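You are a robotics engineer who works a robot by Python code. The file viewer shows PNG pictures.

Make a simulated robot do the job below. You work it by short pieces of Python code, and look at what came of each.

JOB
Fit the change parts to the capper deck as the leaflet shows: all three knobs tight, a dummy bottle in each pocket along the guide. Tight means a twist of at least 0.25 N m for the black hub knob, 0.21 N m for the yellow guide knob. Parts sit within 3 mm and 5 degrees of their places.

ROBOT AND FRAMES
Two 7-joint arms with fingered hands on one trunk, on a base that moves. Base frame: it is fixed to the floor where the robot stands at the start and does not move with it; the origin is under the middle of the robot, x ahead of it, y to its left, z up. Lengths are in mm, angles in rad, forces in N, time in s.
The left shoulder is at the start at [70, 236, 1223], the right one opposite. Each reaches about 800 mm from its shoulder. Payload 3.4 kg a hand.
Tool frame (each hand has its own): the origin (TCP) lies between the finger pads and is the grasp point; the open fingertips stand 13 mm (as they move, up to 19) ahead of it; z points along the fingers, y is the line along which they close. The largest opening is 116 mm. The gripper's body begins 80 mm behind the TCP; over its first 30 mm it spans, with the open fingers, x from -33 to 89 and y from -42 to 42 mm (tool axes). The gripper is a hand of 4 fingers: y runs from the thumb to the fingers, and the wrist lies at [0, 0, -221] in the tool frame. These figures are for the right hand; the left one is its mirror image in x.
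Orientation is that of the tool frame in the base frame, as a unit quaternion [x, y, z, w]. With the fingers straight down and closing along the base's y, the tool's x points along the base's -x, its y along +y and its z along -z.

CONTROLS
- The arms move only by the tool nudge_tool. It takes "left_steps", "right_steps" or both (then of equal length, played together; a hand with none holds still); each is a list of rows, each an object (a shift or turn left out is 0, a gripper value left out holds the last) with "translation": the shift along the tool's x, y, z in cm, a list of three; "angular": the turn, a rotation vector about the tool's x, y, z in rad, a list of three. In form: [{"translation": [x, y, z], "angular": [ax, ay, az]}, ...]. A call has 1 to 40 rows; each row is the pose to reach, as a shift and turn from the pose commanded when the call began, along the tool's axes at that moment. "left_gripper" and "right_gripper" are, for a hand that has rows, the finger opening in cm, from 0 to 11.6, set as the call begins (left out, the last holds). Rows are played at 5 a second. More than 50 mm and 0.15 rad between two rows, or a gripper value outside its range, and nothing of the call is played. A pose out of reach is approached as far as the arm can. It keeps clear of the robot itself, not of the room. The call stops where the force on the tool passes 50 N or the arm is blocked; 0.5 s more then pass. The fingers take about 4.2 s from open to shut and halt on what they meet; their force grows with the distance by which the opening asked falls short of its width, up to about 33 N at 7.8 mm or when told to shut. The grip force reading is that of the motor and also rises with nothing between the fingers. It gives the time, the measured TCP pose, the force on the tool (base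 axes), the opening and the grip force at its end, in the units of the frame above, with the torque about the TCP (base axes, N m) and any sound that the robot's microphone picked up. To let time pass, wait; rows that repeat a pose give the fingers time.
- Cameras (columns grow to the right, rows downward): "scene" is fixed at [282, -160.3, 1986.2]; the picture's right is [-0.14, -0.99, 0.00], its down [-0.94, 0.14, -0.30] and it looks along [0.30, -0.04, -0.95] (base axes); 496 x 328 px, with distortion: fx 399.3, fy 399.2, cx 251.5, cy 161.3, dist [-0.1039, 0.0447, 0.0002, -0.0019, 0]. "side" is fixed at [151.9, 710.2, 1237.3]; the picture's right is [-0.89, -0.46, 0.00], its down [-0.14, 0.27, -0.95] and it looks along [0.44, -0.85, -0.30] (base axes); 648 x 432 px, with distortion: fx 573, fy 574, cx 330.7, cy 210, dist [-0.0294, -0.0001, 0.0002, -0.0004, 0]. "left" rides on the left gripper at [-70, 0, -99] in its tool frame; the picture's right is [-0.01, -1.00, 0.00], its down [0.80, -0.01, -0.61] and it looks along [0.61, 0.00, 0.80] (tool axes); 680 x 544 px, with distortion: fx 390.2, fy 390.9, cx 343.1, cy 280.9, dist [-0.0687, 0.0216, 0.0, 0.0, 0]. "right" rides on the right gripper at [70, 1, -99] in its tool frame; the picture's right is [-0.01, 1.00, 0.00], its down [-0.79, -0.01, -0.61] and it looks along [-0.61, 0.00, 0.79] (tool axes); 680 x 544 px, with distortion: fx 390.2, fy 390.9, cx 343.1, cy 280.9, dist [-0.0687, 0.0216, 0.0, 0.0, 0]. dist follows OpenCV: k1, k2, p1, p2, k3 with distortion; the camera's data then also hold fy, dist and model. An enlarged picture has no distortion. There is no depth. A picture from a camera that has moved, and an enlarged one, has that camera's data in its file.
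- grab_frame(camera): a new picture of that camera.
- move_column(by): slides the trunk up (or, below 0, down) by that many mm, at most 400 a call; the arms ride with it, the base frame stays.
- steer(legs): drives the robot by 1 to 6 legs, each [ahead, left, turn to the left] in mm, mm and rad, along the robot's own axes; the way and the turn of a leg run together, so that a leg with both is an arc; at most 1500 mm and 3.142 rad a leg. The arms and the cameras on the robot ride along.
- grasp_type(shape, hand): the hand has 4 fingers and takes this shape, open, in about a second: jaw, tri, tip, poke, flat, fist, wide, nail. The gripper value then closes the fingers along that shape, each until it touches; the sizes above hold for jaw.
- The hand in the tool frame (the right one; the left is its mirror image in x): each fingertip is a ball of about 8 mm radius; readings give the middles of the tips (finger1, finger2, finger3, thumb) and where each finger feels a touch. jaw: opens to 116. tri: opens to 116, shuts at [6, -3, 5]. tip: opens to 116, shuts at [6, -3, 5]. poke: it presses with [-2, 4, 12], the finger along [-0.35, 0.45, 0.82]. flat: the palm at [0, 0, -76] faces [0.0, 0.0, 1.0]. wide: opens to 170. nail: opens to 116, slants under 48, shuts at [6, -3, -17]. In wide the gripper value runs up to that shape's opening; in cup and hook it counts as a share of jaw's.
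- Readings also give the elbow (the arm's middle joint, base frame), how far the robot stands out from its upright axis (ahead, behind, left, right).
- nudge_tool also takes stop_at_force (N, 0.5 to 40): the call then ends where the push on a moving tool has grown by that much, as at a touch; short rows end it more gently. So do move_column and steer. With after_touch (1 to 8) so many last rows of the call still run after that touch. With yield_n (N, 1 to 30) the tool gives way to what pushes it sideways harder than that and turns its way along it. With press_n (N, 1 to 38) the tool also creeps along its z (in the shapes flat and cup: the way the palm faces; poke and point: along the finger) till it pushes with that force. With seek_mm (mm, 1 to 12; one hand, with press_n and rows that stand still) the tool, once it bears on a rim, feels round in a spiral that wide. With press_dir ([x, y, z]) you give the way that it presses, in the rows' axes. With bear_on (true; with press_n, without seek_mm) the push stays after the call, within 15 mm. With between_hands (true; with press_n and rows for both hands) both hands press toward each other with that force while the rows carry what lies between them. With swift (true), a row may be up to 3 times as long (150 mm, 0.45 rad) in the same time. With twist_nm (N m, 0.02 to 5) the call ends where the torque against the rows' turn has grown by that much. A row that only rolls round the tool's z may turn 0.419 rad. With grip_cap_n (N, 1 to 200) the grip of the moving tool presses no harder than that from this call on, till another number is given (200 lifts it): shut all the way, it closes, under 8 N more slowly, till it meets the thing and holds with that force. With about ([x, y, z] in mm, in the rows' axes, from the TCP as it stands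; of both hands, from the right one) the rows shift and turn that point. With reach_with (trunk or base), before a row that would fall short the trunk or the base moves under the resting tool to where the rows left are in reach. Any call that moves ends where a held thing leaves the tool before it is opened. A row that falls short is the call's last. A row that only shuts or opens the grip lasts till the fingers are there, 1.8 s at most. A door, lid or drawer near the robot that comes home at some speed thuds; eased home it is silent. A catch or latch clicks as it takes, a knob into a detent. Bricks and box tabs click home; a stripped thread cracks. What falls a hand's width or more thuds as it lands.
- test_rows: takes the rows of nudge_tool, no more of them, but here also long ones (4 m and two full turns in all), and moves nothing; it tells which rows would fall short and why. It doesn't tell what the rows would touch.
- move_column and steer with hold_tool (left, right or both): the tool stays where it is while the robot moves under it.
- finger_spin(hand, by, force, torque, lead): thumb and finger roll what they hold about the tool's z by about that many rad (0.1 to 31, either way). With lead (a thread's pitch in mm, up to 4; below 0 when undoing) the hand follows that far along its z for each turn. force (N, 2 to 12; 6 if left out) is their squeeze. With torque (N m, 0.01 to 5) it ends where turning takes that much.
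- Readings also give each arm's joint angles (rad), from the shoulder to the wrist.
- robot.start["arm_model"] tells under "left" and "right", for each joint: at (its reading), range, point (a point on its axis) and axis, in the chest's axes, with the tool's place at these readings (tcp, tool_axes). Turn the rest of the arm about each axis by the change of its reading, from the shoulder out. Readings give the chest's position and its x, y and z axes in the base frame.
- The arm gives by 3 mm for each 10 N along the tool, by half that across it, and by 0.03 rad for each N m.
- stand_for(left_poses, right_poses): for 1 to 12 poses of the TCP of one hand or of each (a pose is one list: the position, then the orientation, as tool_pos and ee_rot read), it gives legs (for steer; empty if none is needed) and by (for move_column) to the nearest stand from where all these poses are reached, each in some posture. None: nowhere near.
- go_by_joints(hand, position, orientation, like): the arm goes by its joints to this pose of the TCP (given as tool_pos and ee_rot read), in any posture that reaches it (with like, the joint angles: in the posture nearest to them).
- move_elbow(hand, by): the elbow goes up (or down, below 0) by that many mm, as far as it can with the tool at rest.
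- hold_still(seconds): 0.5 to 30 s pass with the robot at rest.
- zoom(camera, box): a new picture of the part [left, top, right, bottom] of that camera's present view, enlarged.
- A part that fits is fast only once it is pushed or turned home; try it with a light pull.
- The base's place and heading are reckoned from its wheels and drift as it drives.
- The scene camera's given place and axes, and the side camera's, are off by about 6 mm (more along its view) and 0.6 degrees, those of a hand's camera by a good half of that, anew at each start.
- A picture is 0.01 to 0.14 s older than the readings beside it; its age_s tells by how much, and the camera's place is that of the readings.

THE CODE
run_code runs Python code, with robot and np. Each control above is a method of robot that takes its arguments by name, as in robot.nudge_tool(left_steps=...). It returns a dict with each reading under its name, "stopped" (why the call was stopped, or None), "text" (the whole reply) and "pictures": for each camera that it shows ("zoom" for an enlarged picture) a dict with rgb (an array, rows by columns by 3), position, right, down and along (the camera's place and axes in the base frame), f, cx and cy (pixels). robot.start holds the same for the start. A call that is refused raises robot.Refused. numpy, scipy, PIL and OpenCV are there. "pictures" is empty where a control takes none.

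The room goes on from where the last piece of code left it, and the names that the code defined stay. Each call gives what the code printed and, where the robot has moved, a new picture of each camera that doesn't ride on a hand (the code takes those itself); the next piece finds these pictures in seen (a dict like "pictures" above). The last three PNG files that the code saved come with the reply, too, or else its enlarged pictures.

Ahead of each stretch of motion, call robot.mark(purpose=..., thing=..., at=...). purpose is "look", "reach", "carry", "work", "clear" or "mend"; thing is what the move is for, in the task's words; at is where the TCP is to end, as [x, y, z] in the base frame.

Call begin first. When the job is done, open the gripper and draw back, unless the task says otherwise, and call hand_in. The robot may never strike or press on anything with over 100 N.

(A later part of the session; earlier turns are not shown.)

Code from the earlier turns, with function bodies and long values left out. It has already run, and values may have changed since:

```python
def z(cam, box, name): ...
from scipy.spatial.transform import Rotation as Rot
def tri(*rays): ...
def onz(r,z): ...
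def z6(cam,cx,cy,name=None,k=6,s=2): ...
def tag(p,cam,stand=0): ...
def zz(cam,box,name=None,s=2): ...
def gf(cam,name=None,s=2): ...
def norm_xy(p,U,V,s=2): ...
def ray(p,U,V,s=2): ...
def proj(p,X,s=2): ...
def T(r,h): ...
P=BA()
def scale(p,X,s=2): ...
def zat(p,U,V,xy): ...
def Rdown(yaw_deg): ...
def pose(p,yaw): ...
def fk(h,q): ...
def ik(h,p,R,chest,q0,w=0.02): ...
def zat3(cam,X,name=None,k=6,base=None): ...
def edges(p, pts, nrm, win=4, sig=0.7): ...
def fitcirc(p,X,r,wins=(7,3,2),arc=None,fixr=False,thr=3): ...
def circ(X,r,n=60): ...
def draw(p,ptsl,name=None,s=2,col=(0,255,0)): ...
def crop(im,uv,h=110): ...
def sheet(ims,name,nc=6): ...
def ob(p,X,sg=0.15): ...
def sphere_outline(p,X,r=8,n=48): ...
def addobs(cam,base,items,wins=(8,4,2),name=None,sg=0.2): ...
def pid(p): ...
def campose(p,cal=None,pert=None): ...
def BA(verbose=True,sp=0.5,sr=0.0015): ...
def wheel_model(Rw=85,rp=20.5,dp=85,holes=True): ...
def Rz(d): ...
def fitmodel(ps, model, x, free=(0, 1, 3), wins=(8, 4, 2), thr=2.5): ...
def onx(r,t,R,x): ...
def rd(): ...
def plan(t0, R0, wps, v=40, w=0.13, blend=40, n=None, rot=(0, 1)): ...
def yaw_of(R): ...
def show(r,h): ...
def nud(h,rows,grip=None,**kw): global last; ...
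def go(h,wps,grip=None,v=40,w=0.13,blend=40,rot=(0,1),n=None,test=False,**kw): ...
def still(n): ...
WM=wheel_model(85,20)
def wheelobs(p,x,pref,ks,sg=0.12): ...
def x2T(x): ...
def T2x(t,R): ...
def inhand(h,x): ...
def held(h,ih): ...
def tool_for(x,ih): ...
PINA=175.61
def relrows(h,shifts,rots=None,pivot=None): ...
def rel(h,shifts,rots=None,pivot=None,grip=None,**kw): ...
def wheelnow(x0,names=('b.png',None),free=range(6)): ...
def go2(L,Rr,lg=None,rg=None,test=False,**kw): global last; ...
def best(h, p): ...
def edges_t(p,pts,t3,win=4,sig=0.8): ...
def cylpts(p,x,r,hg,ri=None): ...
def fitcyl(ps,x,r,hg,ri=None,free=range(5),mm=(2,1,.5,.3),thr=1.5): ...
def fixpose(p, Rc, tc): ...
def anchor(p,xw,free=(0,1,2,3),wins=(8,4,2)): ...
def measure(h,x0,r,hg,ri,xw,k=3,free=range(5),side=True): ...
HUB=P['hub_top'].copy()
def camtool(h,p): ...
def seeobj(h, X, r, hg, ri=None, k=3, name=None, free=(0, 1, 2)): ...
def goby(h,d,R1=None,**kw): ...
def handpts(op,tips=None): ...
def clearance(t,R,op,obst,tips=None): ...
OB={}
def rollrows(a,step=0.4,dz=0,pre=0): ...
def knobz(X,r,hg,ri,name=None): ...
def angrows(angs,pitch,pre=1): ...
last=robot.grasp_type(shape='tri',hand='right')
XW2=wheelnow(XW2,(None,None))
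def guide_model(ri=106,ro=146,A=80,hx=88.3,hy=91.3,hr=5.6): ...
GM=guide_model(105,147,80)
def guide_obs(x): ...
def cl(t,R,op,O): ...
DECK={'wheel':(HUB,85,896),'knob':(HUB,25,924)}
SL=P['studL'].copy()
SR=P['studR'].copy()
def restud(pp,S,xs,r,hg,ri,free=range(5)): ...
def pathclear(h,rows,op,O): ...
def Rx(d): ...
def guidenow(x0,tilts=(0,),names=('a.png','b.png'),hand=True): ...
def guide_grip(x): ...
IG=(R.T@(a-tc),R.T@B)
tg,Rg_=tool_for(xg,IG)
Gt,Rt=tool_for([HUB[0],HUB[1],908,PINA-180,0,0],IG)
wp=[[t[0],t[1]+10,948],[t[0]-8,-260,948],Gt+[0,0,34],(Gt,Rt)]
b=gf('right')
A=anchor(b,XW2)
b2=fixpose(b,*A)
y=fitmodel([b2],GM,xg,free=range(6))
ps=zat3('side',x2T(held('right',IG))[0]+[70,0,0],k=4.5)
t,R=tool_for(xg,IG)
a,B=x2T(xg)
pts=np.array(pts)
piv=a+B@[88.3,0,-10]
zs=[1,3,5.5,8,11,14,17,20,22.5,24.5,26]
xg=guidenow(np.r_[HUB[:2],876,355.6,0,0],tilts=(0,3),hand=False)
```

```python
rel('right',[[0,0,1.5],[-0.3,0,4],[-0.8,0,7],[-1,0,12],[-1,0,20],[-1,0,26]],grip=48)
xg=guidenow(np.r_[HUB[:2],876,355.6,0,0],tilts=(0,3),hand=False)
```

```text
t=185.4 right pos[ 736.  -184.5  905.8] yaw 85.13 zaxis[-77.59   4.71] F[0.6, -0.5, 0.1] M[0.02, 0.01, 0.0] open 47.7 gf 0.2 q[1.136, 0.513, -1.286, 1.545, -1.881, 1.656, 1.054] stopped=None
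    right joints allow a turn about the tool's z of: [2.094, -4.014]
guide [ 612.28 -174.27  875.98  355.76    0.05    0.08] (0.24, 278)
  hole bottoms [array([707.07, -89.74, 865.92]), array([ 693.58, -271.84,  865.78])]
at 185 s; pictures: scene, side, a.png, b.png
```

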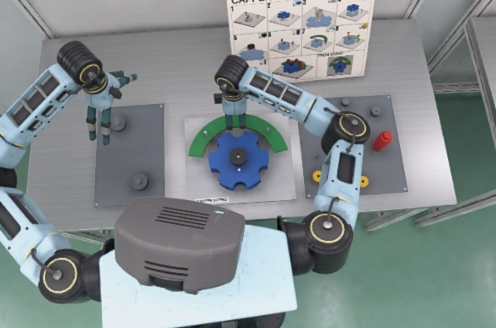

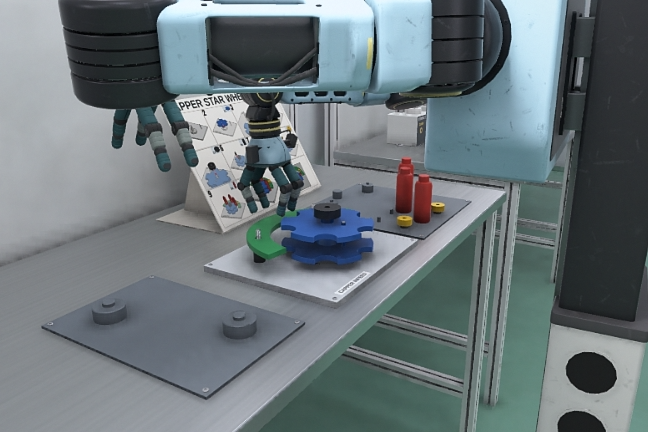

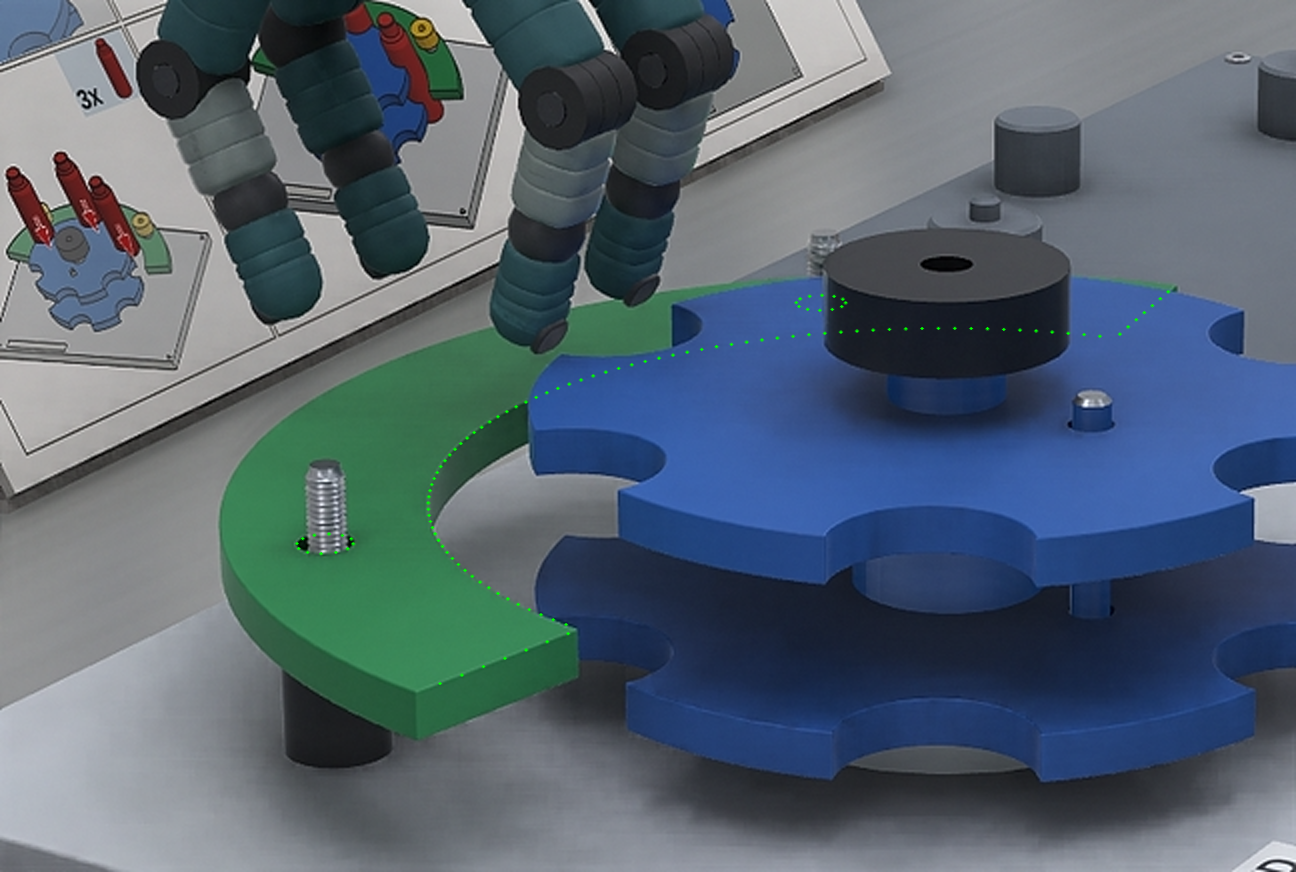

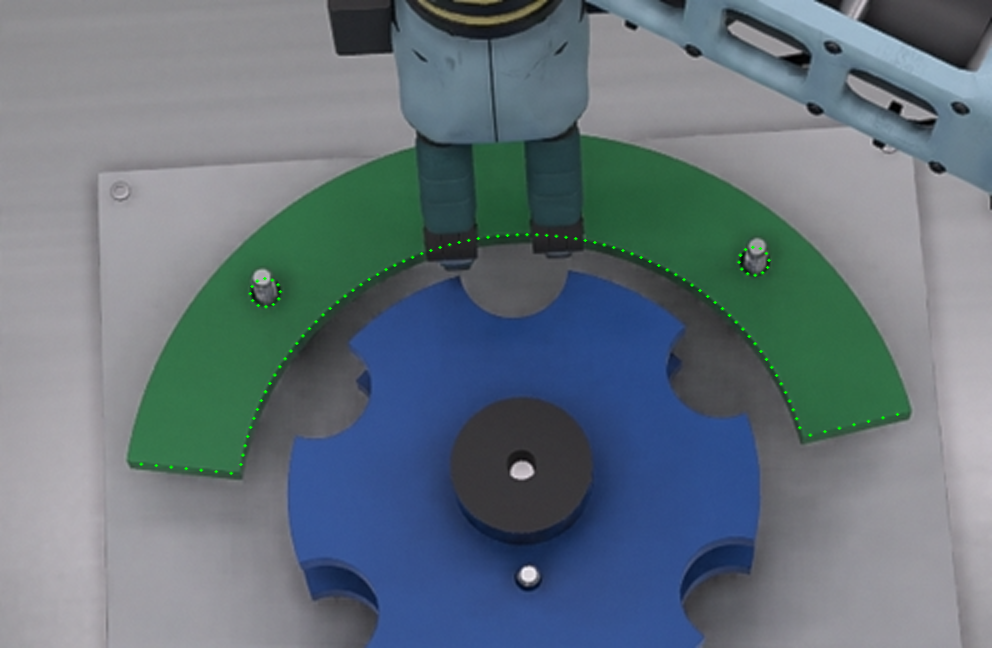

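```python
XGF=xg.copy()
OBb={k:v for k,v in OB.items() if k[0]=='b'}
for k in('y1','y2'):
    print(k,[(yw,)+cl(P[k]-[0,0,2.5],Rdown(yw),28,OBb) for yw in range(30,300,10)])
ps=zat3('side',(P['y1']+P['y2'])/2,'a.png')
for k in('y1','y2'):
    for hg in(12,13,14): x=fitcyl([ps],np.r_[P[k],0,0],16,hg,4.2,free=(2,))
```

```text
y1 [(30, 'b1', -1.6), (40, 'b1', 4.6), (50, 'b1t', -1.0), (60, 'b1t', -5.6), (70, 'b1t', -5.6), (80, 'b1t', -5.6), (90, 'b1t', -2.0), (100, 'b1', 5.3), (110, 'b1', -0.9), (120, 'b1', -8.2), (130, 'b1', -14.0), (140, 'b1', -15.3), (150, 'b1', -10.9), (160, 'b1', -3.7), (170, 'b1', -10.1), (180, 'b1', -15.0), (190, 'b1', -14.5), (200, 'b1', -8.9), (210, 'b1', -1.6), (220, 'b1', 4.6), (230, 'b1t', 9.9), (240, 'b1t', 9.4), (250, 'b1t', 9.4), (260, 'b1t', 9.4), (270, 'b1t', 9.8), (280, 'b1', 5.3), (290, 'b1', -0.9)]
y2 [(30, 'b1', 1.3), (40, 'b1', 8.1), (50, 'b1', 15.0), (60, 'b2', 9.9), (70, 'b2', 4.2), (80, 'b2', 1.1), (90, 'b2', 1.5), (100, 'b2', 5.3), (110, 'b2', 8.1), (120, 'b2', 3.0), (130, 'b1', -0.3), (140, 'b1', -4.2), (150, 'b1', -4.3), (160, 'b1', -0.4), (170, 'b1', 4.0), (180, 'b2t', -3.7), (190, 'b2t', -5.6), (200, 'b2t', -5.6), (210, 'b2t', -5.6), (220, 'b2t', 2.1), (230, 'b1t', 7.4), (240, 'b1t', -4.2), (250, 'b1t', -5.6), (260, 'b1t', -5.6), (270, 'b1t', -5.6), (280, 'b1t', -1.1), (290, 'b2', 8.1)]
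  cyl ['side'] [ 540.91 -399.32  845.92    0.      0.  ] med 0.0 n 102 / 121
  cyl ['side'] [ 540.91 -399.32  845.91    0.      0.  ] med 0.0 n 124 / 142
  cyl ['side'] [ 540.91 -399.32  845.92    0.      0.  ] med 0.0 n 102 / 120
  cyl ['side'] [ 506.4  -527.21  845.87    0.      0.  ] med 0.0 n 90 / 101
  cyl ['side'] [ 506.4  -527.21  845.86    0.      0.  ] med 0.0 n 108 / 119
  cyl ['side'] [ 506.4  -527.21  845.86    0.      0.  ] med 0.0 n 87 / 100
at 185 s; pictures: a.png
```

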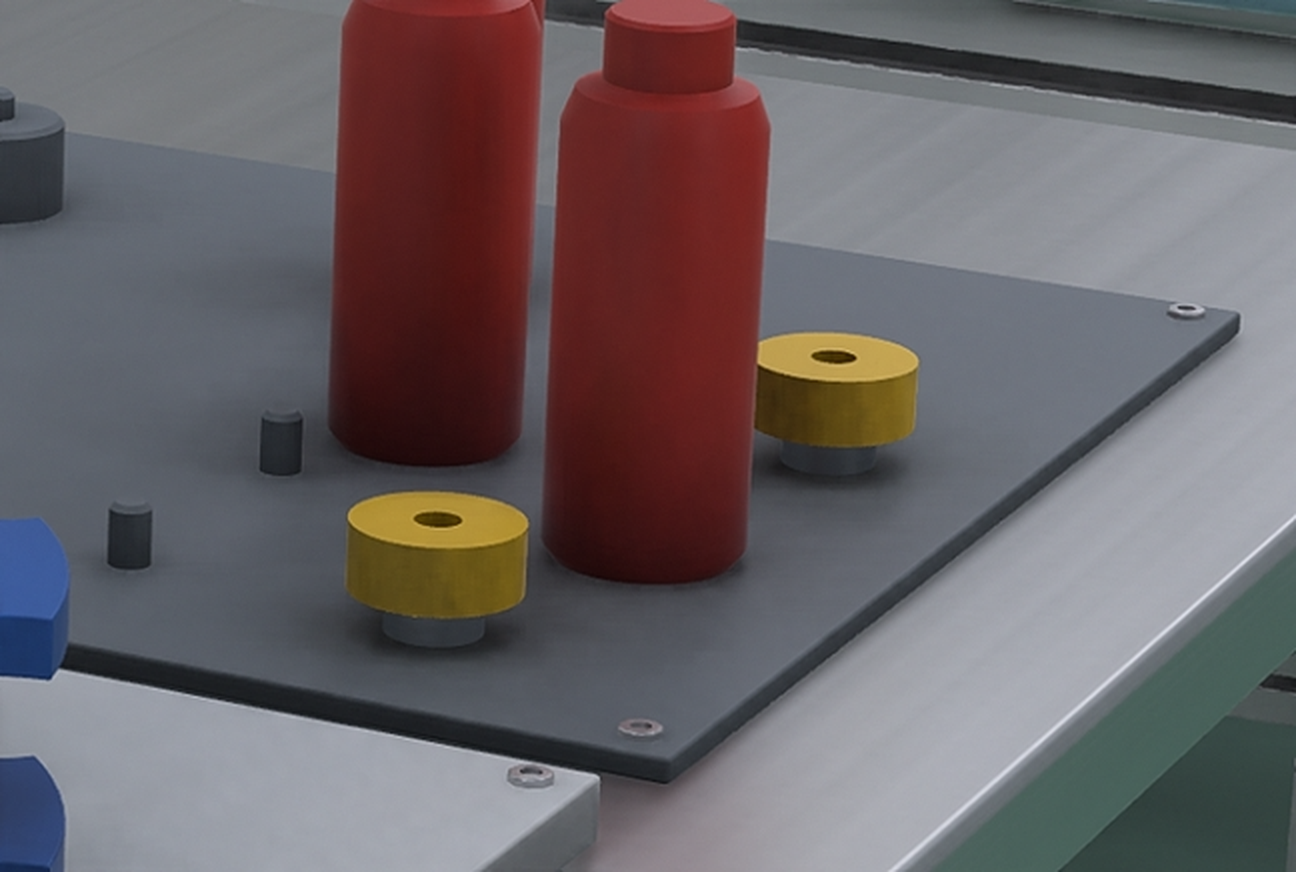

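```python
Y1=P['y1'].copy();Rg=Rdown(245);G=Y1-[0,0,2.5]
robot.mark(purpose='reach',thing='first yellow guide knob',at=list(G))
DECK2={**DECK,'sr':(SR,5,893),'sl':(SL,5,893),**guide_obs(XGF)}
t,R=T(last,'right');wp=[[t[0],t[1]-15,935],[680,-320,935],G+[15,30,70],(G+[3,8,28],Rg)]
rows=plan(t,R,wp,v=40,w=0.145,blend=[25,60,30],rot=(0.04,0.93))
c=pathclear('right',rows[1:],40,{**OBb,**DECK2});tx=robot.test_rows(right_steps=rows)['text'];print(len(rows),c,tx)
assert c[1]>6 and tx.startswith('every')
nud('right',rows,grip=28)
d,x=seeobj('right',Y1,16,13,4.2,k=3.5,name='b.png');print(d)
b=gf('right','a.png',1)
```

```text
25 ('wheel', 15.6) every row is in reach
right fingertips at the last pose, as now bent (base frame): [[579.0, -387.0, 868.0], [565.0, -422.0, 867.0], [506.0, -395.0, 868.0], [523.0, -361.0, 868.0]]
t=191.3 right pos[ 542.8 -392.3  872.6] yaw -115.42 zaxis[2.31 3.83] F[0.6, -0.2, 0.8] M[0.0, 0.0, 0.01] open 27.8 gf 0.1 q[0.887, 1.62, -1.429, 2.393, -1.967, 1.182, -1.847] stopped=None
    right joints allow a turn about the tool's z of: [4.712, -1.047]
  cyl ['right'] [ 540.16 -398.32  845.89    0.      0.  ] med 0.03 n 137 / 142
  cyl ['right'] [ 540.21 -398.2   846.14    0.      0.  ] med 0.02 n 140 / 141
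[ -1.67  -7.69 -25.45]
at 191 s; pictures: scene, side, b.png, a.png
```

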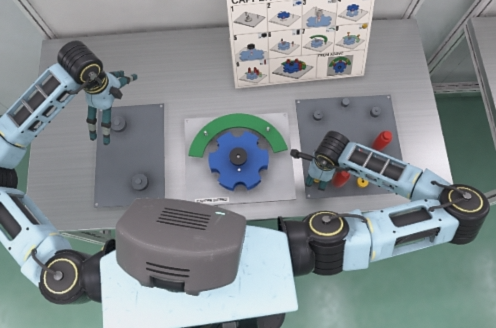

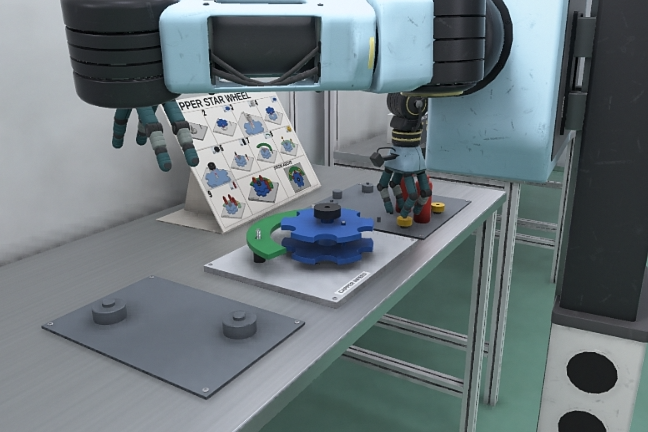

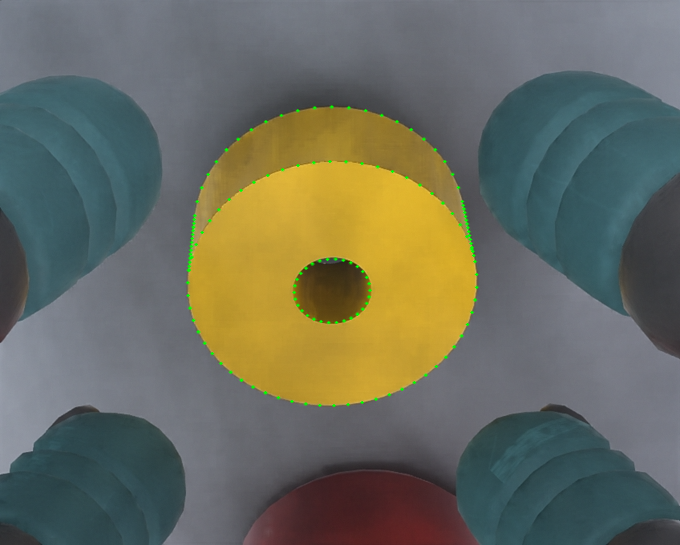

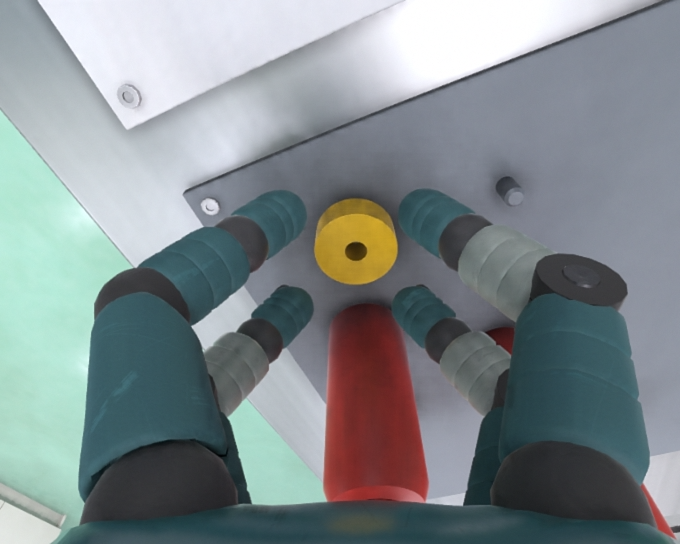

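```python
t,R=T(last,'right');G=t+d-[0,0,2]
go('right',[G+[0,0,14],(G,Rg)],v=12,blend=10,grip=24)
d,x=seeobj('right',Y1,16,13,4.2,k=3,name='b.png');print(d)
if np.abs(d-[0,0,2]).max()<1.6:
    e=d-[0,0,2]
    rel('right',[e]*5,grip=0,grip_cap_n=8);print(last['right_fingertips'])
    d,x=seeobj('right',Y1,16,13,4.2,k=3,name='c.png',free=range(5));print(T(last,'right')[1].T@d)
ps=zat3('side',Y1,'a.png')
```

```text
t=192.5 right pos[ 540.9 -398.6  844.8] yaw -115.00 zaxis[-1.69 -1.08] F[-0.5, -0.7, 0.2] M[0.01, 0.04, 0.01] open 23.9 gf 0.1 q[0.836, 1.583, -1.468, 2.332, -2.035, 1.126, -1.852] stopped=None
    right joints allow a turn about the tool's z of: [4.712, -1.047]
  cyl ['right'] [ 541.48 -398.14  845.89    0.      0.  ] med 0.09 n 118 / 141
  cyl ['right'] [ 541.63 -397.84  846.44    0.      0.  ] med 0.03 n 141 / 142
[ 0.09 -1.52  1.73]
t=194.1 right pos[ 541.5 -399.5  844.1] yaw -114.91 zaxis[-1.69 -1.08] F[0.4, 1.4, -0.6] M[0.02, -0.03, -0.01] open 6.5 gf 8.0 q[0.834, 1.585, -1.468, 2.33, -2.035, 1.121, -1.855] stopped=None
    left_mean force: [-0.04, 0.2, 0.02]
    right_mean force: [0.09, 0.0, 0.08]
    right_touch: [[13.7, 6.0, 4.2], [-13.5, 8.1, 4.2], [-14.6, -7.2, 4.2], [14.5, -5.7, 3.8]]
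    right joints allow a turn about the tool's z of: [4.712, -1.047]
[[19.3, 9.6, 3.7], [-19.3, 11.2, 4.3], [-18.5, -11.4, 4.0], [19.6, -6.9, 3.2]]
  cyl ['right'] [ 540.75 -398.8   845.89    0.      0.  ] med 0.13 n 67 / 123
  cyl ['right'] [ 540.77 -398.63  846.2     1.16   -0.83] med 0.04 n 103 / 110
[-0.07 -0.72 -3.48]
at 194 s; pictures: scene, side, b.png, c.png, a.png
```

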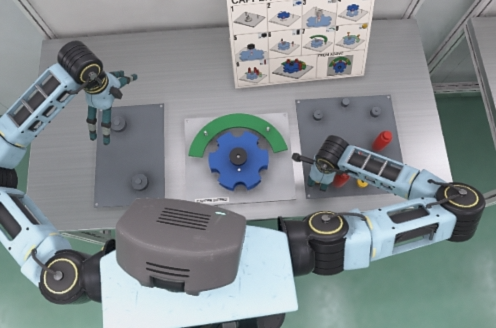

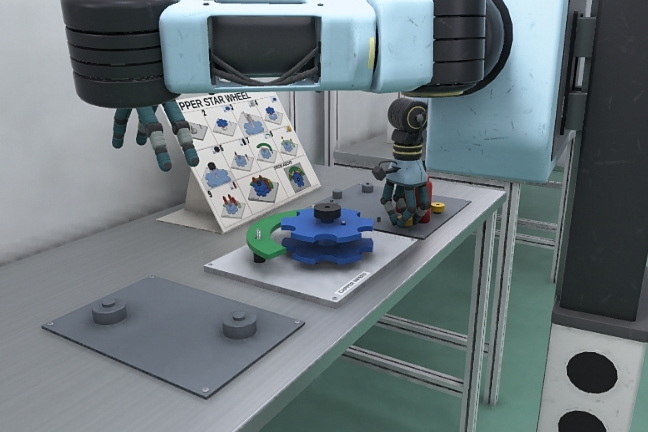

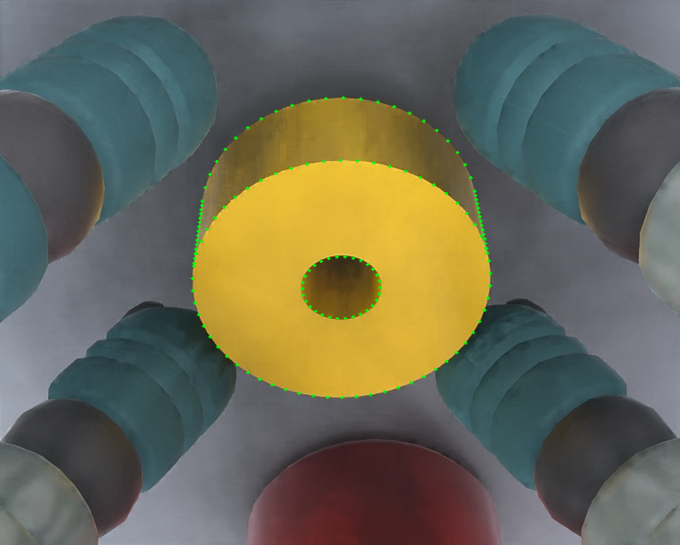

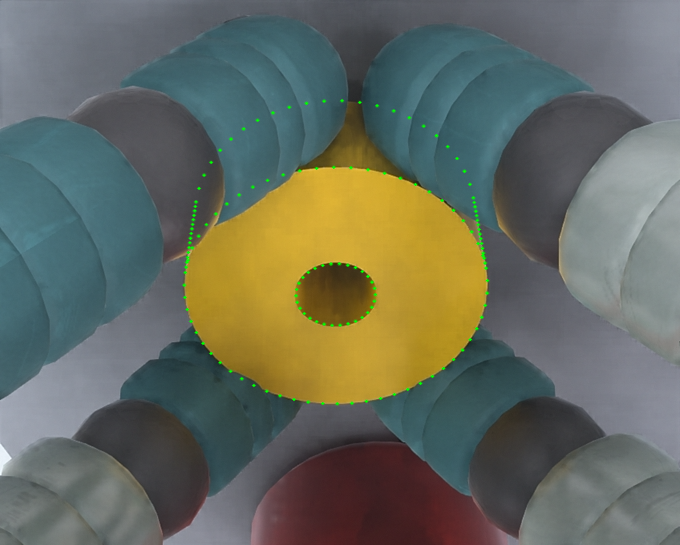

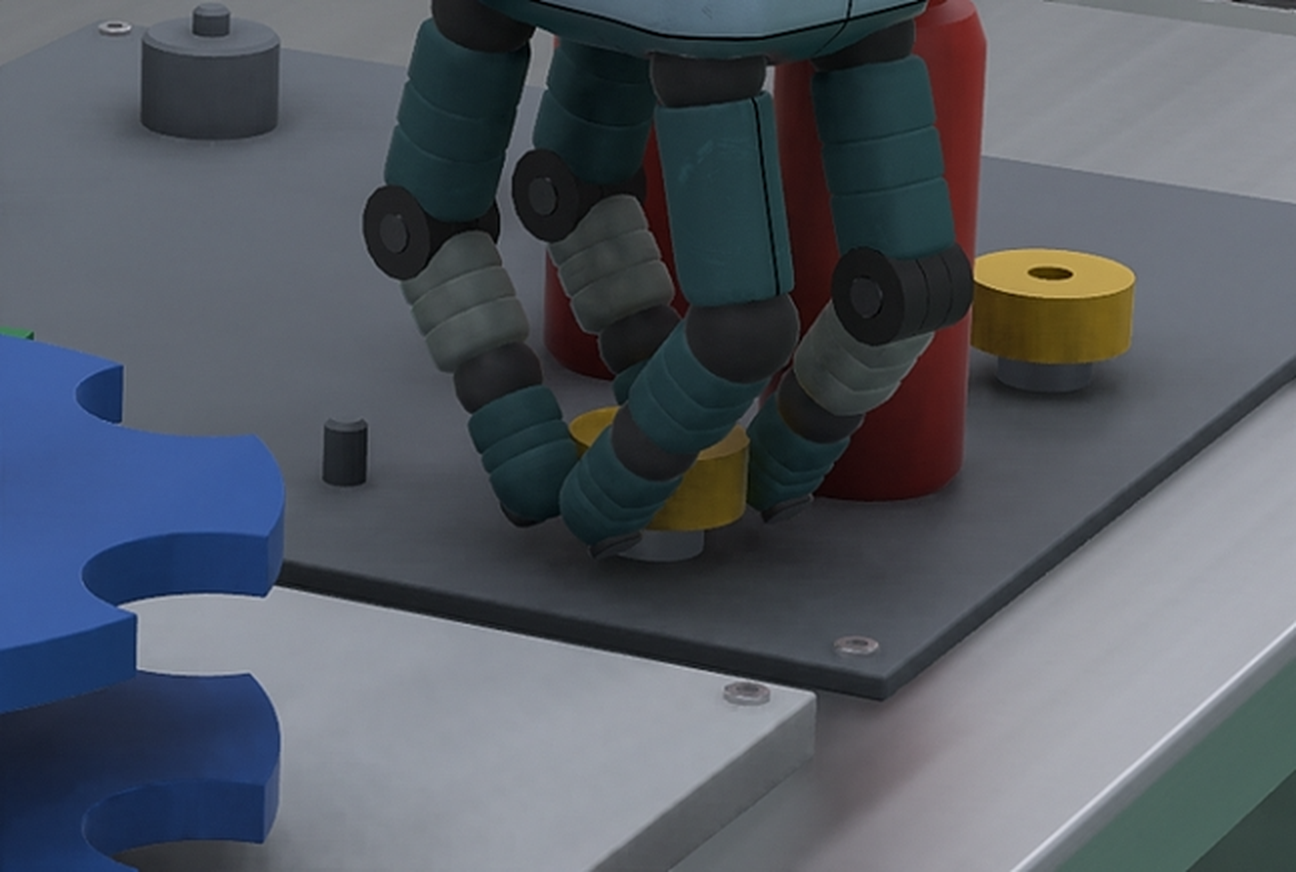

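```python
def anchor2(p,wins=(8,4,2)):
    # camera correction from the mounted wheel and guide together
    aw,Bw=x2T(XW2);ag,Bg=x2T(XGF);c=np.r_[HUB[:2],880]
    M=np.vstack([WM[0]@Bw.T+aw,GM[0]@Bg.T+ag])-c;N=np.vstack([WM[1]@Bw.T,GM[1]@Bg.T])
    y=fitmodel([p],(M,N),np.r_[c,0,0,0],free=range(4),wins=wins);a,A=x2T(y[0]);print('  anchor',y[0]-np.r_[c,0,0,0],y[2:])
    return A.T,c-A.T@a
def measure2(x0,r,hg,ri,k=3,free=range(5),left=True):
    cen=np.array(x0[:3])-[0,0,hg/2]
    b=gf('right');A=anchor2(b);ph=fixpose(zat3('right',cen,k=k,base=b),*A);ps=zat3('side',cen)
    x=fitcyl([ph],x0,r,hg,ri,free=(0,1),mm=(3,1.5));x=fitcyl([ph],x,r,hg,ri,free=(0,1,2),mm=(2,1,.5))
    x=fitcyl([ph,ps],x,r,hg,ri,free=free)
    draw(ph,[cylpts(ph,x,r,hg,ri)[0]],'b.png',s=1);draw(ps,[cylpts(ps,x,r,hg,ri)[0][::2]],'c.png')
    return x
Rt=Rdown(285);Gt=np.r_[SL[:2],919]-Rt@[0,-0.7,-3]
robot.mark(purpose='carry',thing='first yellow guide knob',at=[SL[0],SL[1],900])
t,R=T(last,'right');wp=[t+[0,0,20],t+[25,35,75],[700,-260,945],Gt+[0,0,27],(Gt,Rt)]
rows=plan(t,R,wp,v=36,w=0.14,blend=[12,35,70,22],rot=(0.3,0.95))
c=pathclear('right',rows,8,{**OBb,**DECK});tx=robot.test_rows(right_steps=rows)['text'];print(len(rows),c,tx)
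assert c[1]>5 and tx.startswith('every')
nud('right',rows)
xs=measure2(np.r_[SL[:2],last['right_tool_pos'][2]+3,0,0],16,13,4.2);print(SL)
```

```text
15 ('b1', 15.1) every row is in reach
right fingertips at the last pose, as now bent (base frame): [[711.0, -69.0, 913.0], [722.0, -106.0, 912.0], [700.0, -112.0, 912.0], [694.0, -73.0, 912.0]]
t=198.5 right pos[706.2 -91.2 915.8] yaw -74.73 zaxis[-0.38  2.8 ] F[-0.3, 0.3, 0.4] M[0.04, -0.02, -0.01] open 6.7 gf 7.9 q[1.251, 0.326, -1.459, 1.595, -1.874, 1.581, -2.161] stopped=None
    right_touch: [[14.0, 5.9, 3.8], [-14.8, 8.2, 4.7], [-13.9, -8.3, 3.6], [13.5, -5.9, 3.7]]
    right joints allow a turn about the tool's z of: [5.411, -0.873]
  anchor [-0.49  1.82 -0.42 -0.4   0.    0.  ] (0.3, 186)
  cyl ['right'] [704.83 -89.84 918.8    0.     0.  ] med 0.2 n 58 / 129
  cyl ['right'] [704.97 -90.17 918.4    0.     0.  ] med 0.13 n 57 / 108
  cyl ['right', 'side'] [704.65 -89.64 919.2    1.79  -0.12] med 0.07 n 154 / 189
[706.63 -90.4  892.48]
at 199 s; pictures: scene, side, b.png, c.png
```

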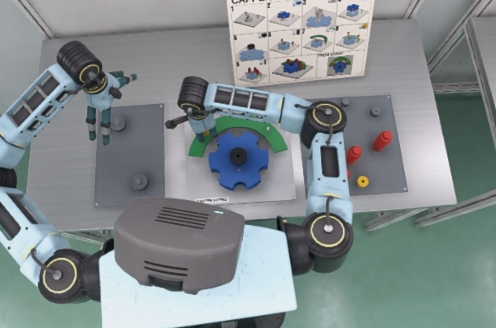

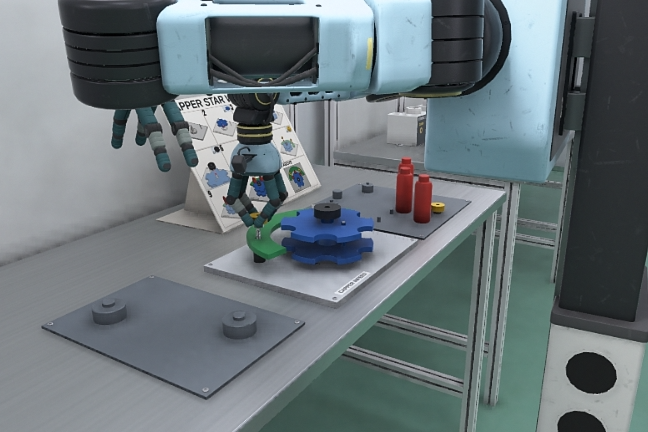

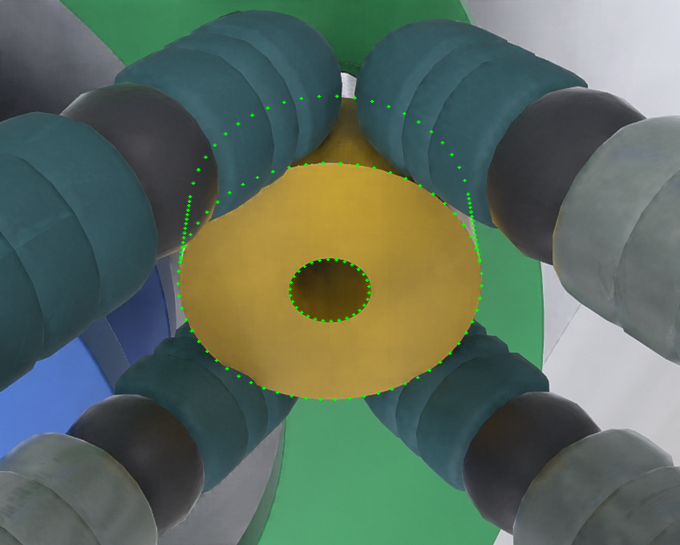

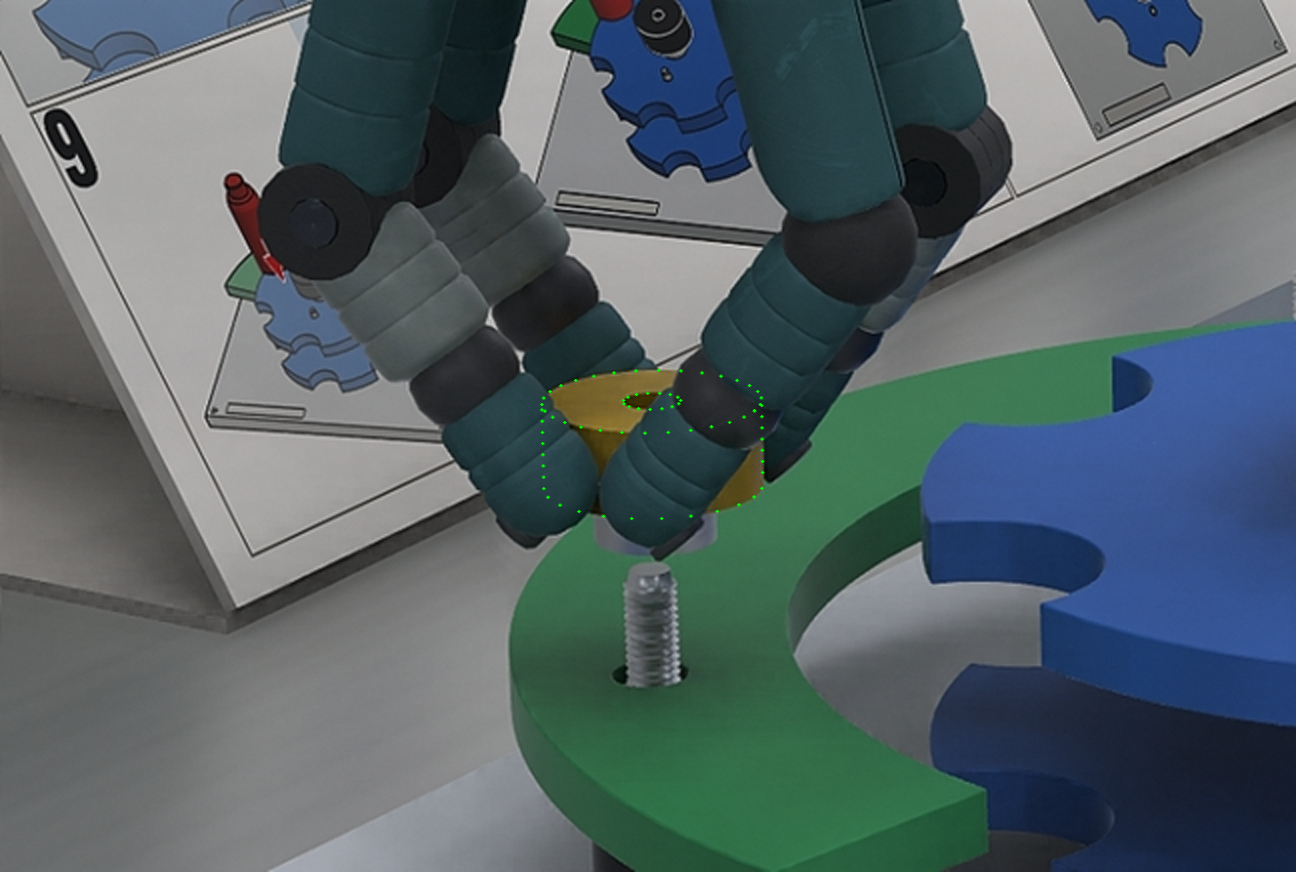

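```python
XW2=wheelnow(XW2,(None,None));XGF=guidenow(XGF,names=(None,None),hand=False)
x2=measure2(xs,16,13,4.2)
assert np.linalg.norm(x2[:2]-xs[:2])<1
piv=x2[:3]+Rot.from_rotvec(np.radians([x2[3],x2[4],0])).apply([0,0,-14]);d=SL[:2]+[0.08,0]-piv[:2];print(d)
zs=[0.7,2,3.6,5.2]+list(np.arange(6.5,20.5,1.3))
rel('right',[[d[0],d[1],-z] for z in zs],stop_at_force=3)
xs=measure2(np.r_[SL[:2],last['right_tool_pos'][2]+3,0,0],16,13,4.2);print(SL)
```

```text
wheel [ 611.78 -174.7   895.73  174.83    0.03    0.02] (0.24, 401) hub [ 611.72 -174.57  914.36]
guide [ 612.41 -174.32  875.63  355.8     0.13   -0.09] (0.24, 220)
  hole bottoms [array([707.17, -89.71, 865.96]), array([ 693.8 , -271.82,  865.54])]
  anchor [-0.49  1.77 -0.47 -0.37  0.    0.  ] (0.31, 213)
  cyl ['right'] [704.78 -89.67 919.2    1.79  -0.12] med 0.1 n 84 / 132
  cyl ['right'] [704.78 -89.73 919.12   1.79  -0.12] med 0.08 n 94 / 118
  cyl ['right', 'side'] [704.74 -89.72 919.16   1.79  -0.09] med 0.06 n 150 / 187
[ 1.94 -1.12]
t=202.0 right pos[707.4 -89.9 898.9] yaw -74.73 zaxis[0. 0.] F[-0.7, 1.2, -1.4] M[-0.06, 0.02, -0.04] open 6.3 gf 7.9 q[1.23, 0.319, -1.48, 1.567, -1.895, 1.548, -2.173] stopped=stopped in row 15 (right hand): the force on the tool changed by as much as was asked; the commanded pose now lies on the row's line, as far along as the tool got
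    right_touch: [[13.8, 6.7, 4.5], [-13.4, 7.7, 3.9], [-13.6, -8.3, 4.2], [14.4, -6.6, 3.6]]
    right joints allow a turn about the tool's z of: [5.585, -0.873]
    stopped in row 15 (right hand): the force on the tool changed by as much as was asked; the commanded pose now lies on the row's line, as far along as the tool got
  anchor [ 0.05  1.02  1.28 -0.34  0.    0.  ] (0.44, 134)
  cyl ['right'] [706.45 -89.66 901.9    0.     0.  ] med 0.11 n 83 / 127
  cyl ['right'] [706.51 -89.86 901.64   0.     0.  ] med 0.09 n 84 / 113
  cyl ['right', 'side'] [706.31 -89.48 902.23   0.23   0.13] med 0.07 n 144 / 189
[706.63 -90.4  892.48]
at 202 s; pictures: scene, side, b.png, c.png
```

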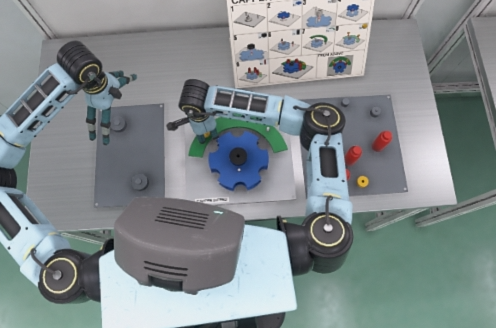

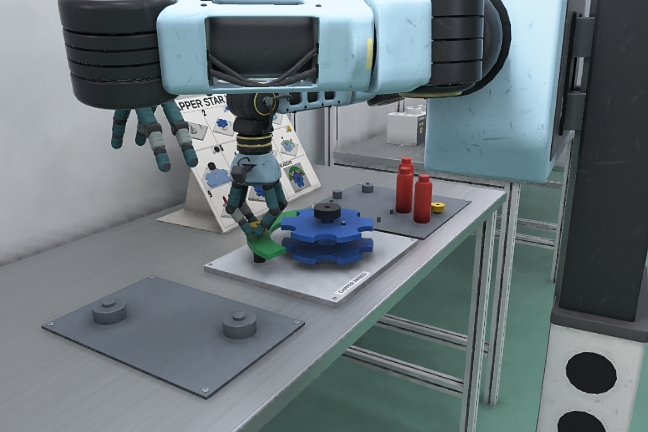

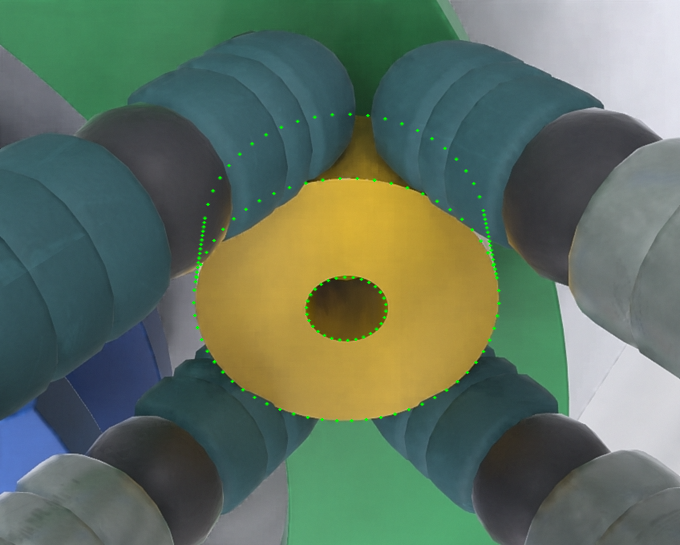

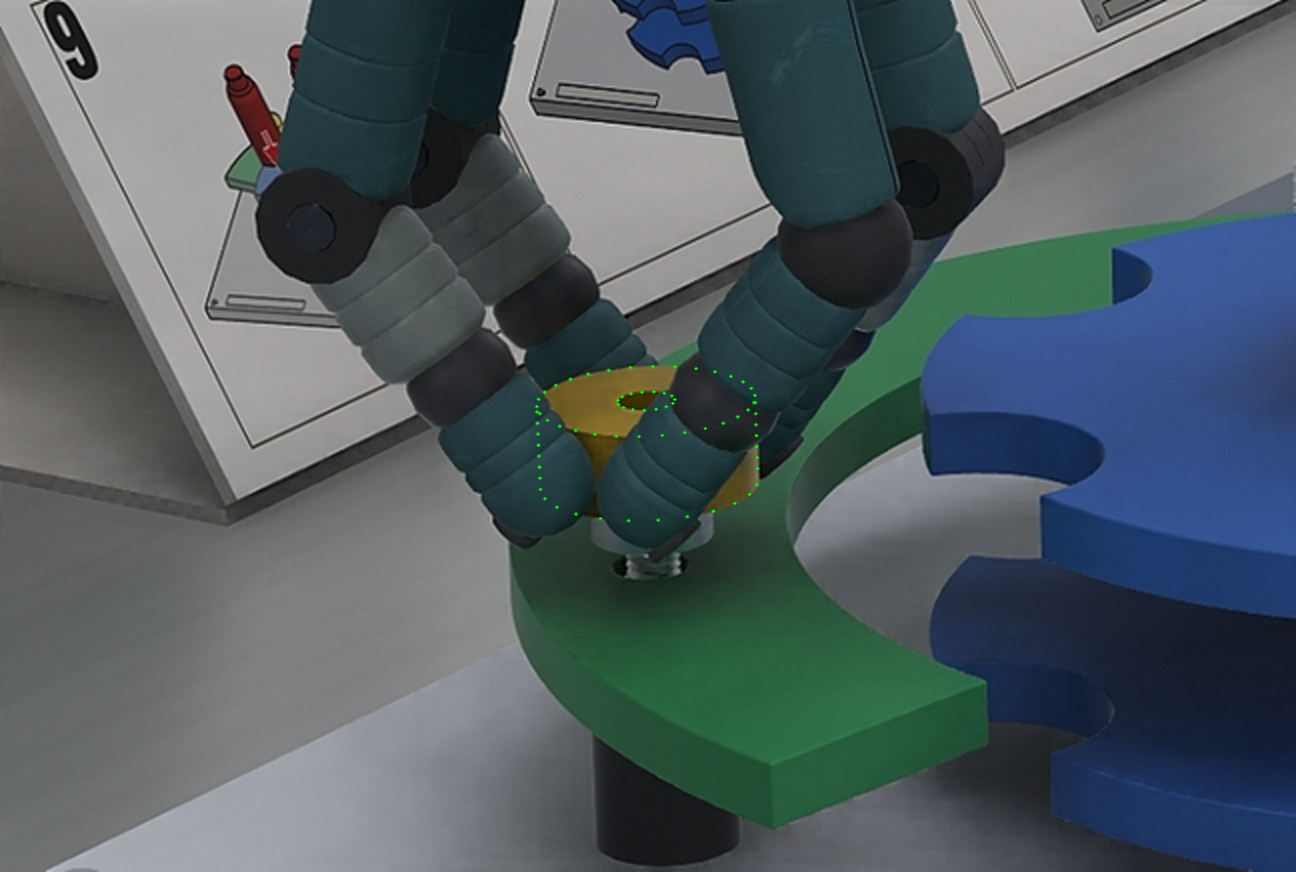

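```python
robot.mark(purpose='work',thing='first yellow guide knob',at=[SL[0],SL[1],895])
nud('right',rollrows(4.5,0.35),press_n=3,twist_nm=0.15);print(last['right_elbow'])
KY=knobz(np.r_[SL[:2],901.2],16,13,4.2,'a.png')
```

```text
t=205.5 right pos[707.3 -90.7 897. ] yaw 27.54 zaxis[-5.31  4.88] F[-3.4, -0.2, 3.7] M[0.03, -0.02, 0.02] open 6.4 gf 7.6 q[0.853, 0.201, -1.028, 1.562, -2.304, 1.841, 2.143] stopped=None
    right_touch: [[14.6, 6.7, 2.4], [-12.6, 8.5, 3.9], [-14.0, -6.5, 3.6], [14.4, -5.7, 4.1]]
    right joints allow a turn about the tool's z of: [1.047, -5.236]
[538.2, -340.4, 1055.1]
  cyl ['side'] [706.63 -90.4  901.01   0.     0.  ] med 0.07 n 82 / 96
at 205 s; pictures: scene, side, a.png
```

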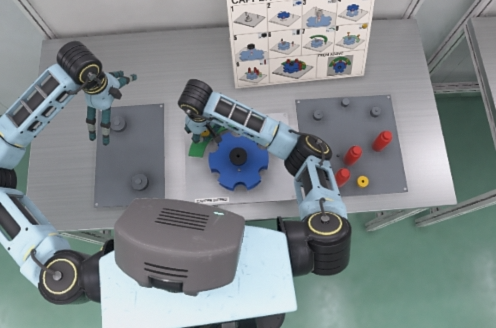

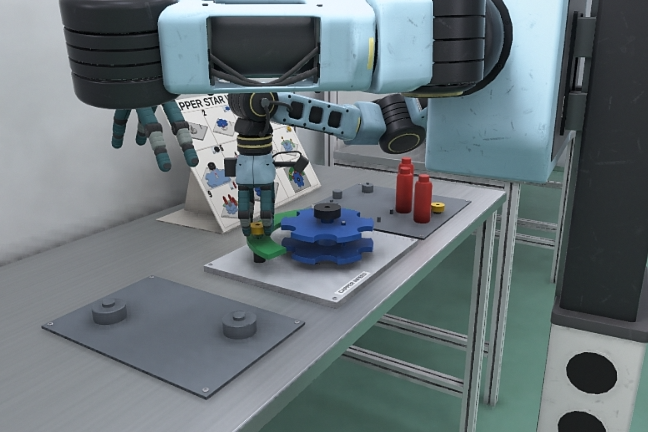

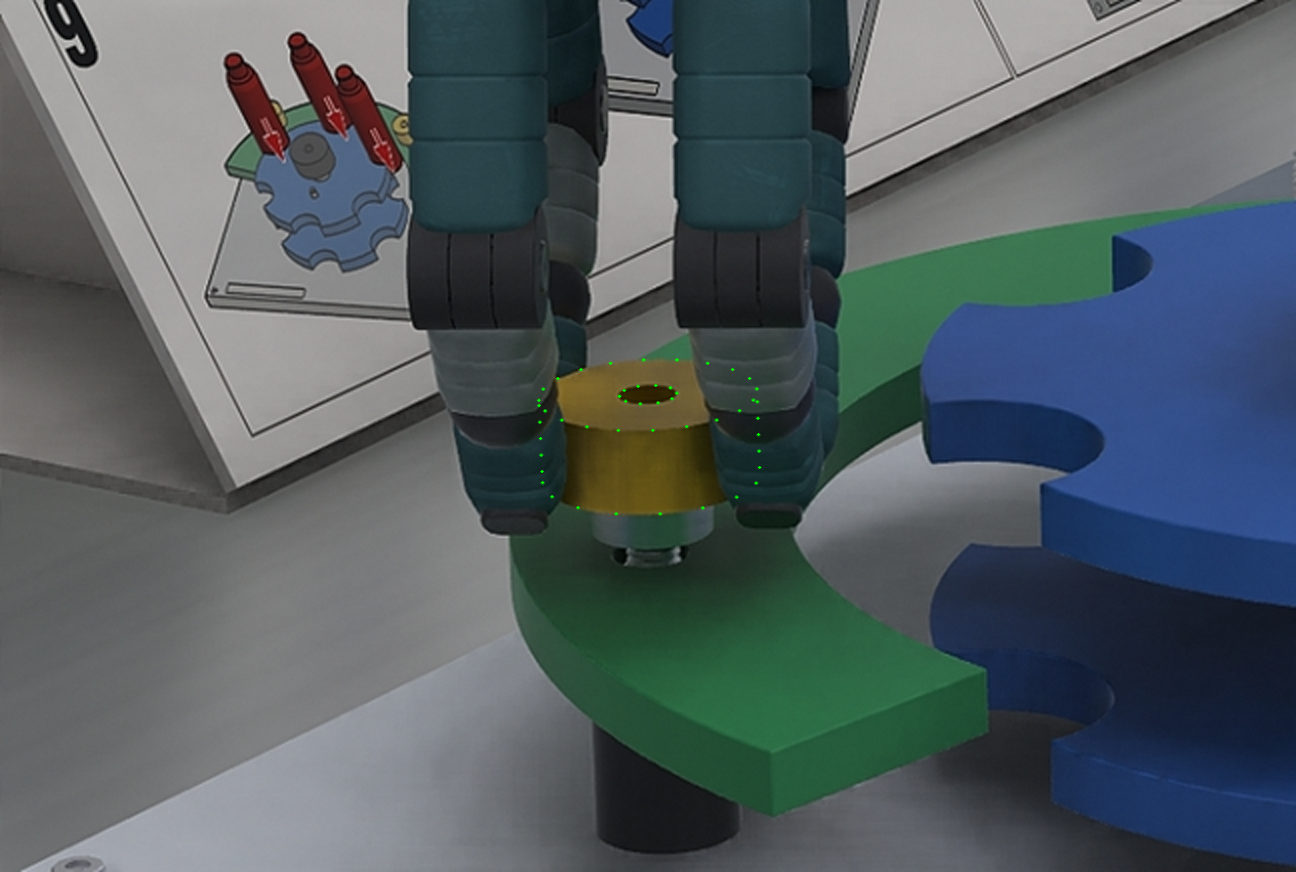

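```python
def rollrows2(a,shift,step=0.41,pre=1):
    R=T(last,'right')[1];rows=rollrows(a,step,pre=pre);s=R.T@np.array(shift)/10
    for r in rows[pre:]: r['translation']=list(s*r['angular'][2]/a)
    return rows
def ystroke(KY,corr,back=4.7,fwd=4.7):
    nud('right',rollrows2(-back,corr),grip=22)
    d,x=seeobj('right',KY,16,13,4.2,k=3);print('  knob from TCP',d)
    nud('right',rollrows(fwd,0.40,dz=fwd*1.25/6.283,pre=1),grip=0,grip_cap_n=10,twist_nm=0.15)
    d2,x=seeobj('right',KY-[0,0,.9],16,13,4.2,k=3);print('  knob from TCP',d2)
    return (d+d2)/2
d=ystroke(KY,[-0.6,0,0.8]);KY=knobz(KY-[0,0,.9],16,13,4.2,'a.png');print(d,last['right_elbow'])
```

```text
t=210.7 right pos[707.6 -90.9 896.2] yaw -63.34 zaxis[-2.1 -3.4] F[-0.3, -0.6, 0.6] M[0.01, 0.01, 0.01] open 21.9 gf 0.0 q[1.311, 0.319, -1.581, 1.56, -1.82, 1.48, -2.358] stopped=None
    right joints allow a turn about the tool's z of: [5.76, -0.524]
  cyl ['right'] [707.28 -88.28 901.01   0.     0.  ] med 0.08 n 121 / 142
  cyl ['right'] [707.12 -87.99 901.56   0.     0.  ] med 0.02 n 140 / 142
  knob from TCP [-0.58  1.35  4.71]
t=215.2 right pos[708.8 -90.3 895.2] yaw 27.07 zaxis[-2.41  1.48] F[1.6, 3.8, 0.4] M[0.06, 0.02, 0.04] open 7.5 gf 10.1 q[0.904, 0.229, -1.098, 1.564, -2.241, 1.798, 2.189] stopped=None
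    right_touch: [[14.4, 8.5, 3.8], [-13.7, 4.0, 3.5], [-13.5, -5.1, 4.9], [14.3, -8.7, 4.0]]
    right joints allow a turn about the tool's z of: [1.047, -5.236]
  cyl ['right'] [706.32 -90.15 900.11   0.     0.  ] med 0.13 n 75 / 135
  cyl ['right'] [706.7  -89.94 899.41   0.     0.  ] med 0.03 n 115 / 122
  knob from TCP [-1.45 -0.86  4.82]
  cyl ['side'] [706.63 -90.4  900.1    0.     0.  ] med 0.07 n 85 / 98
[-1.01  0.25  4.76] [547.0, -345.4, 1065.3]
at 215 s; pictures: scene, side, a.png
```

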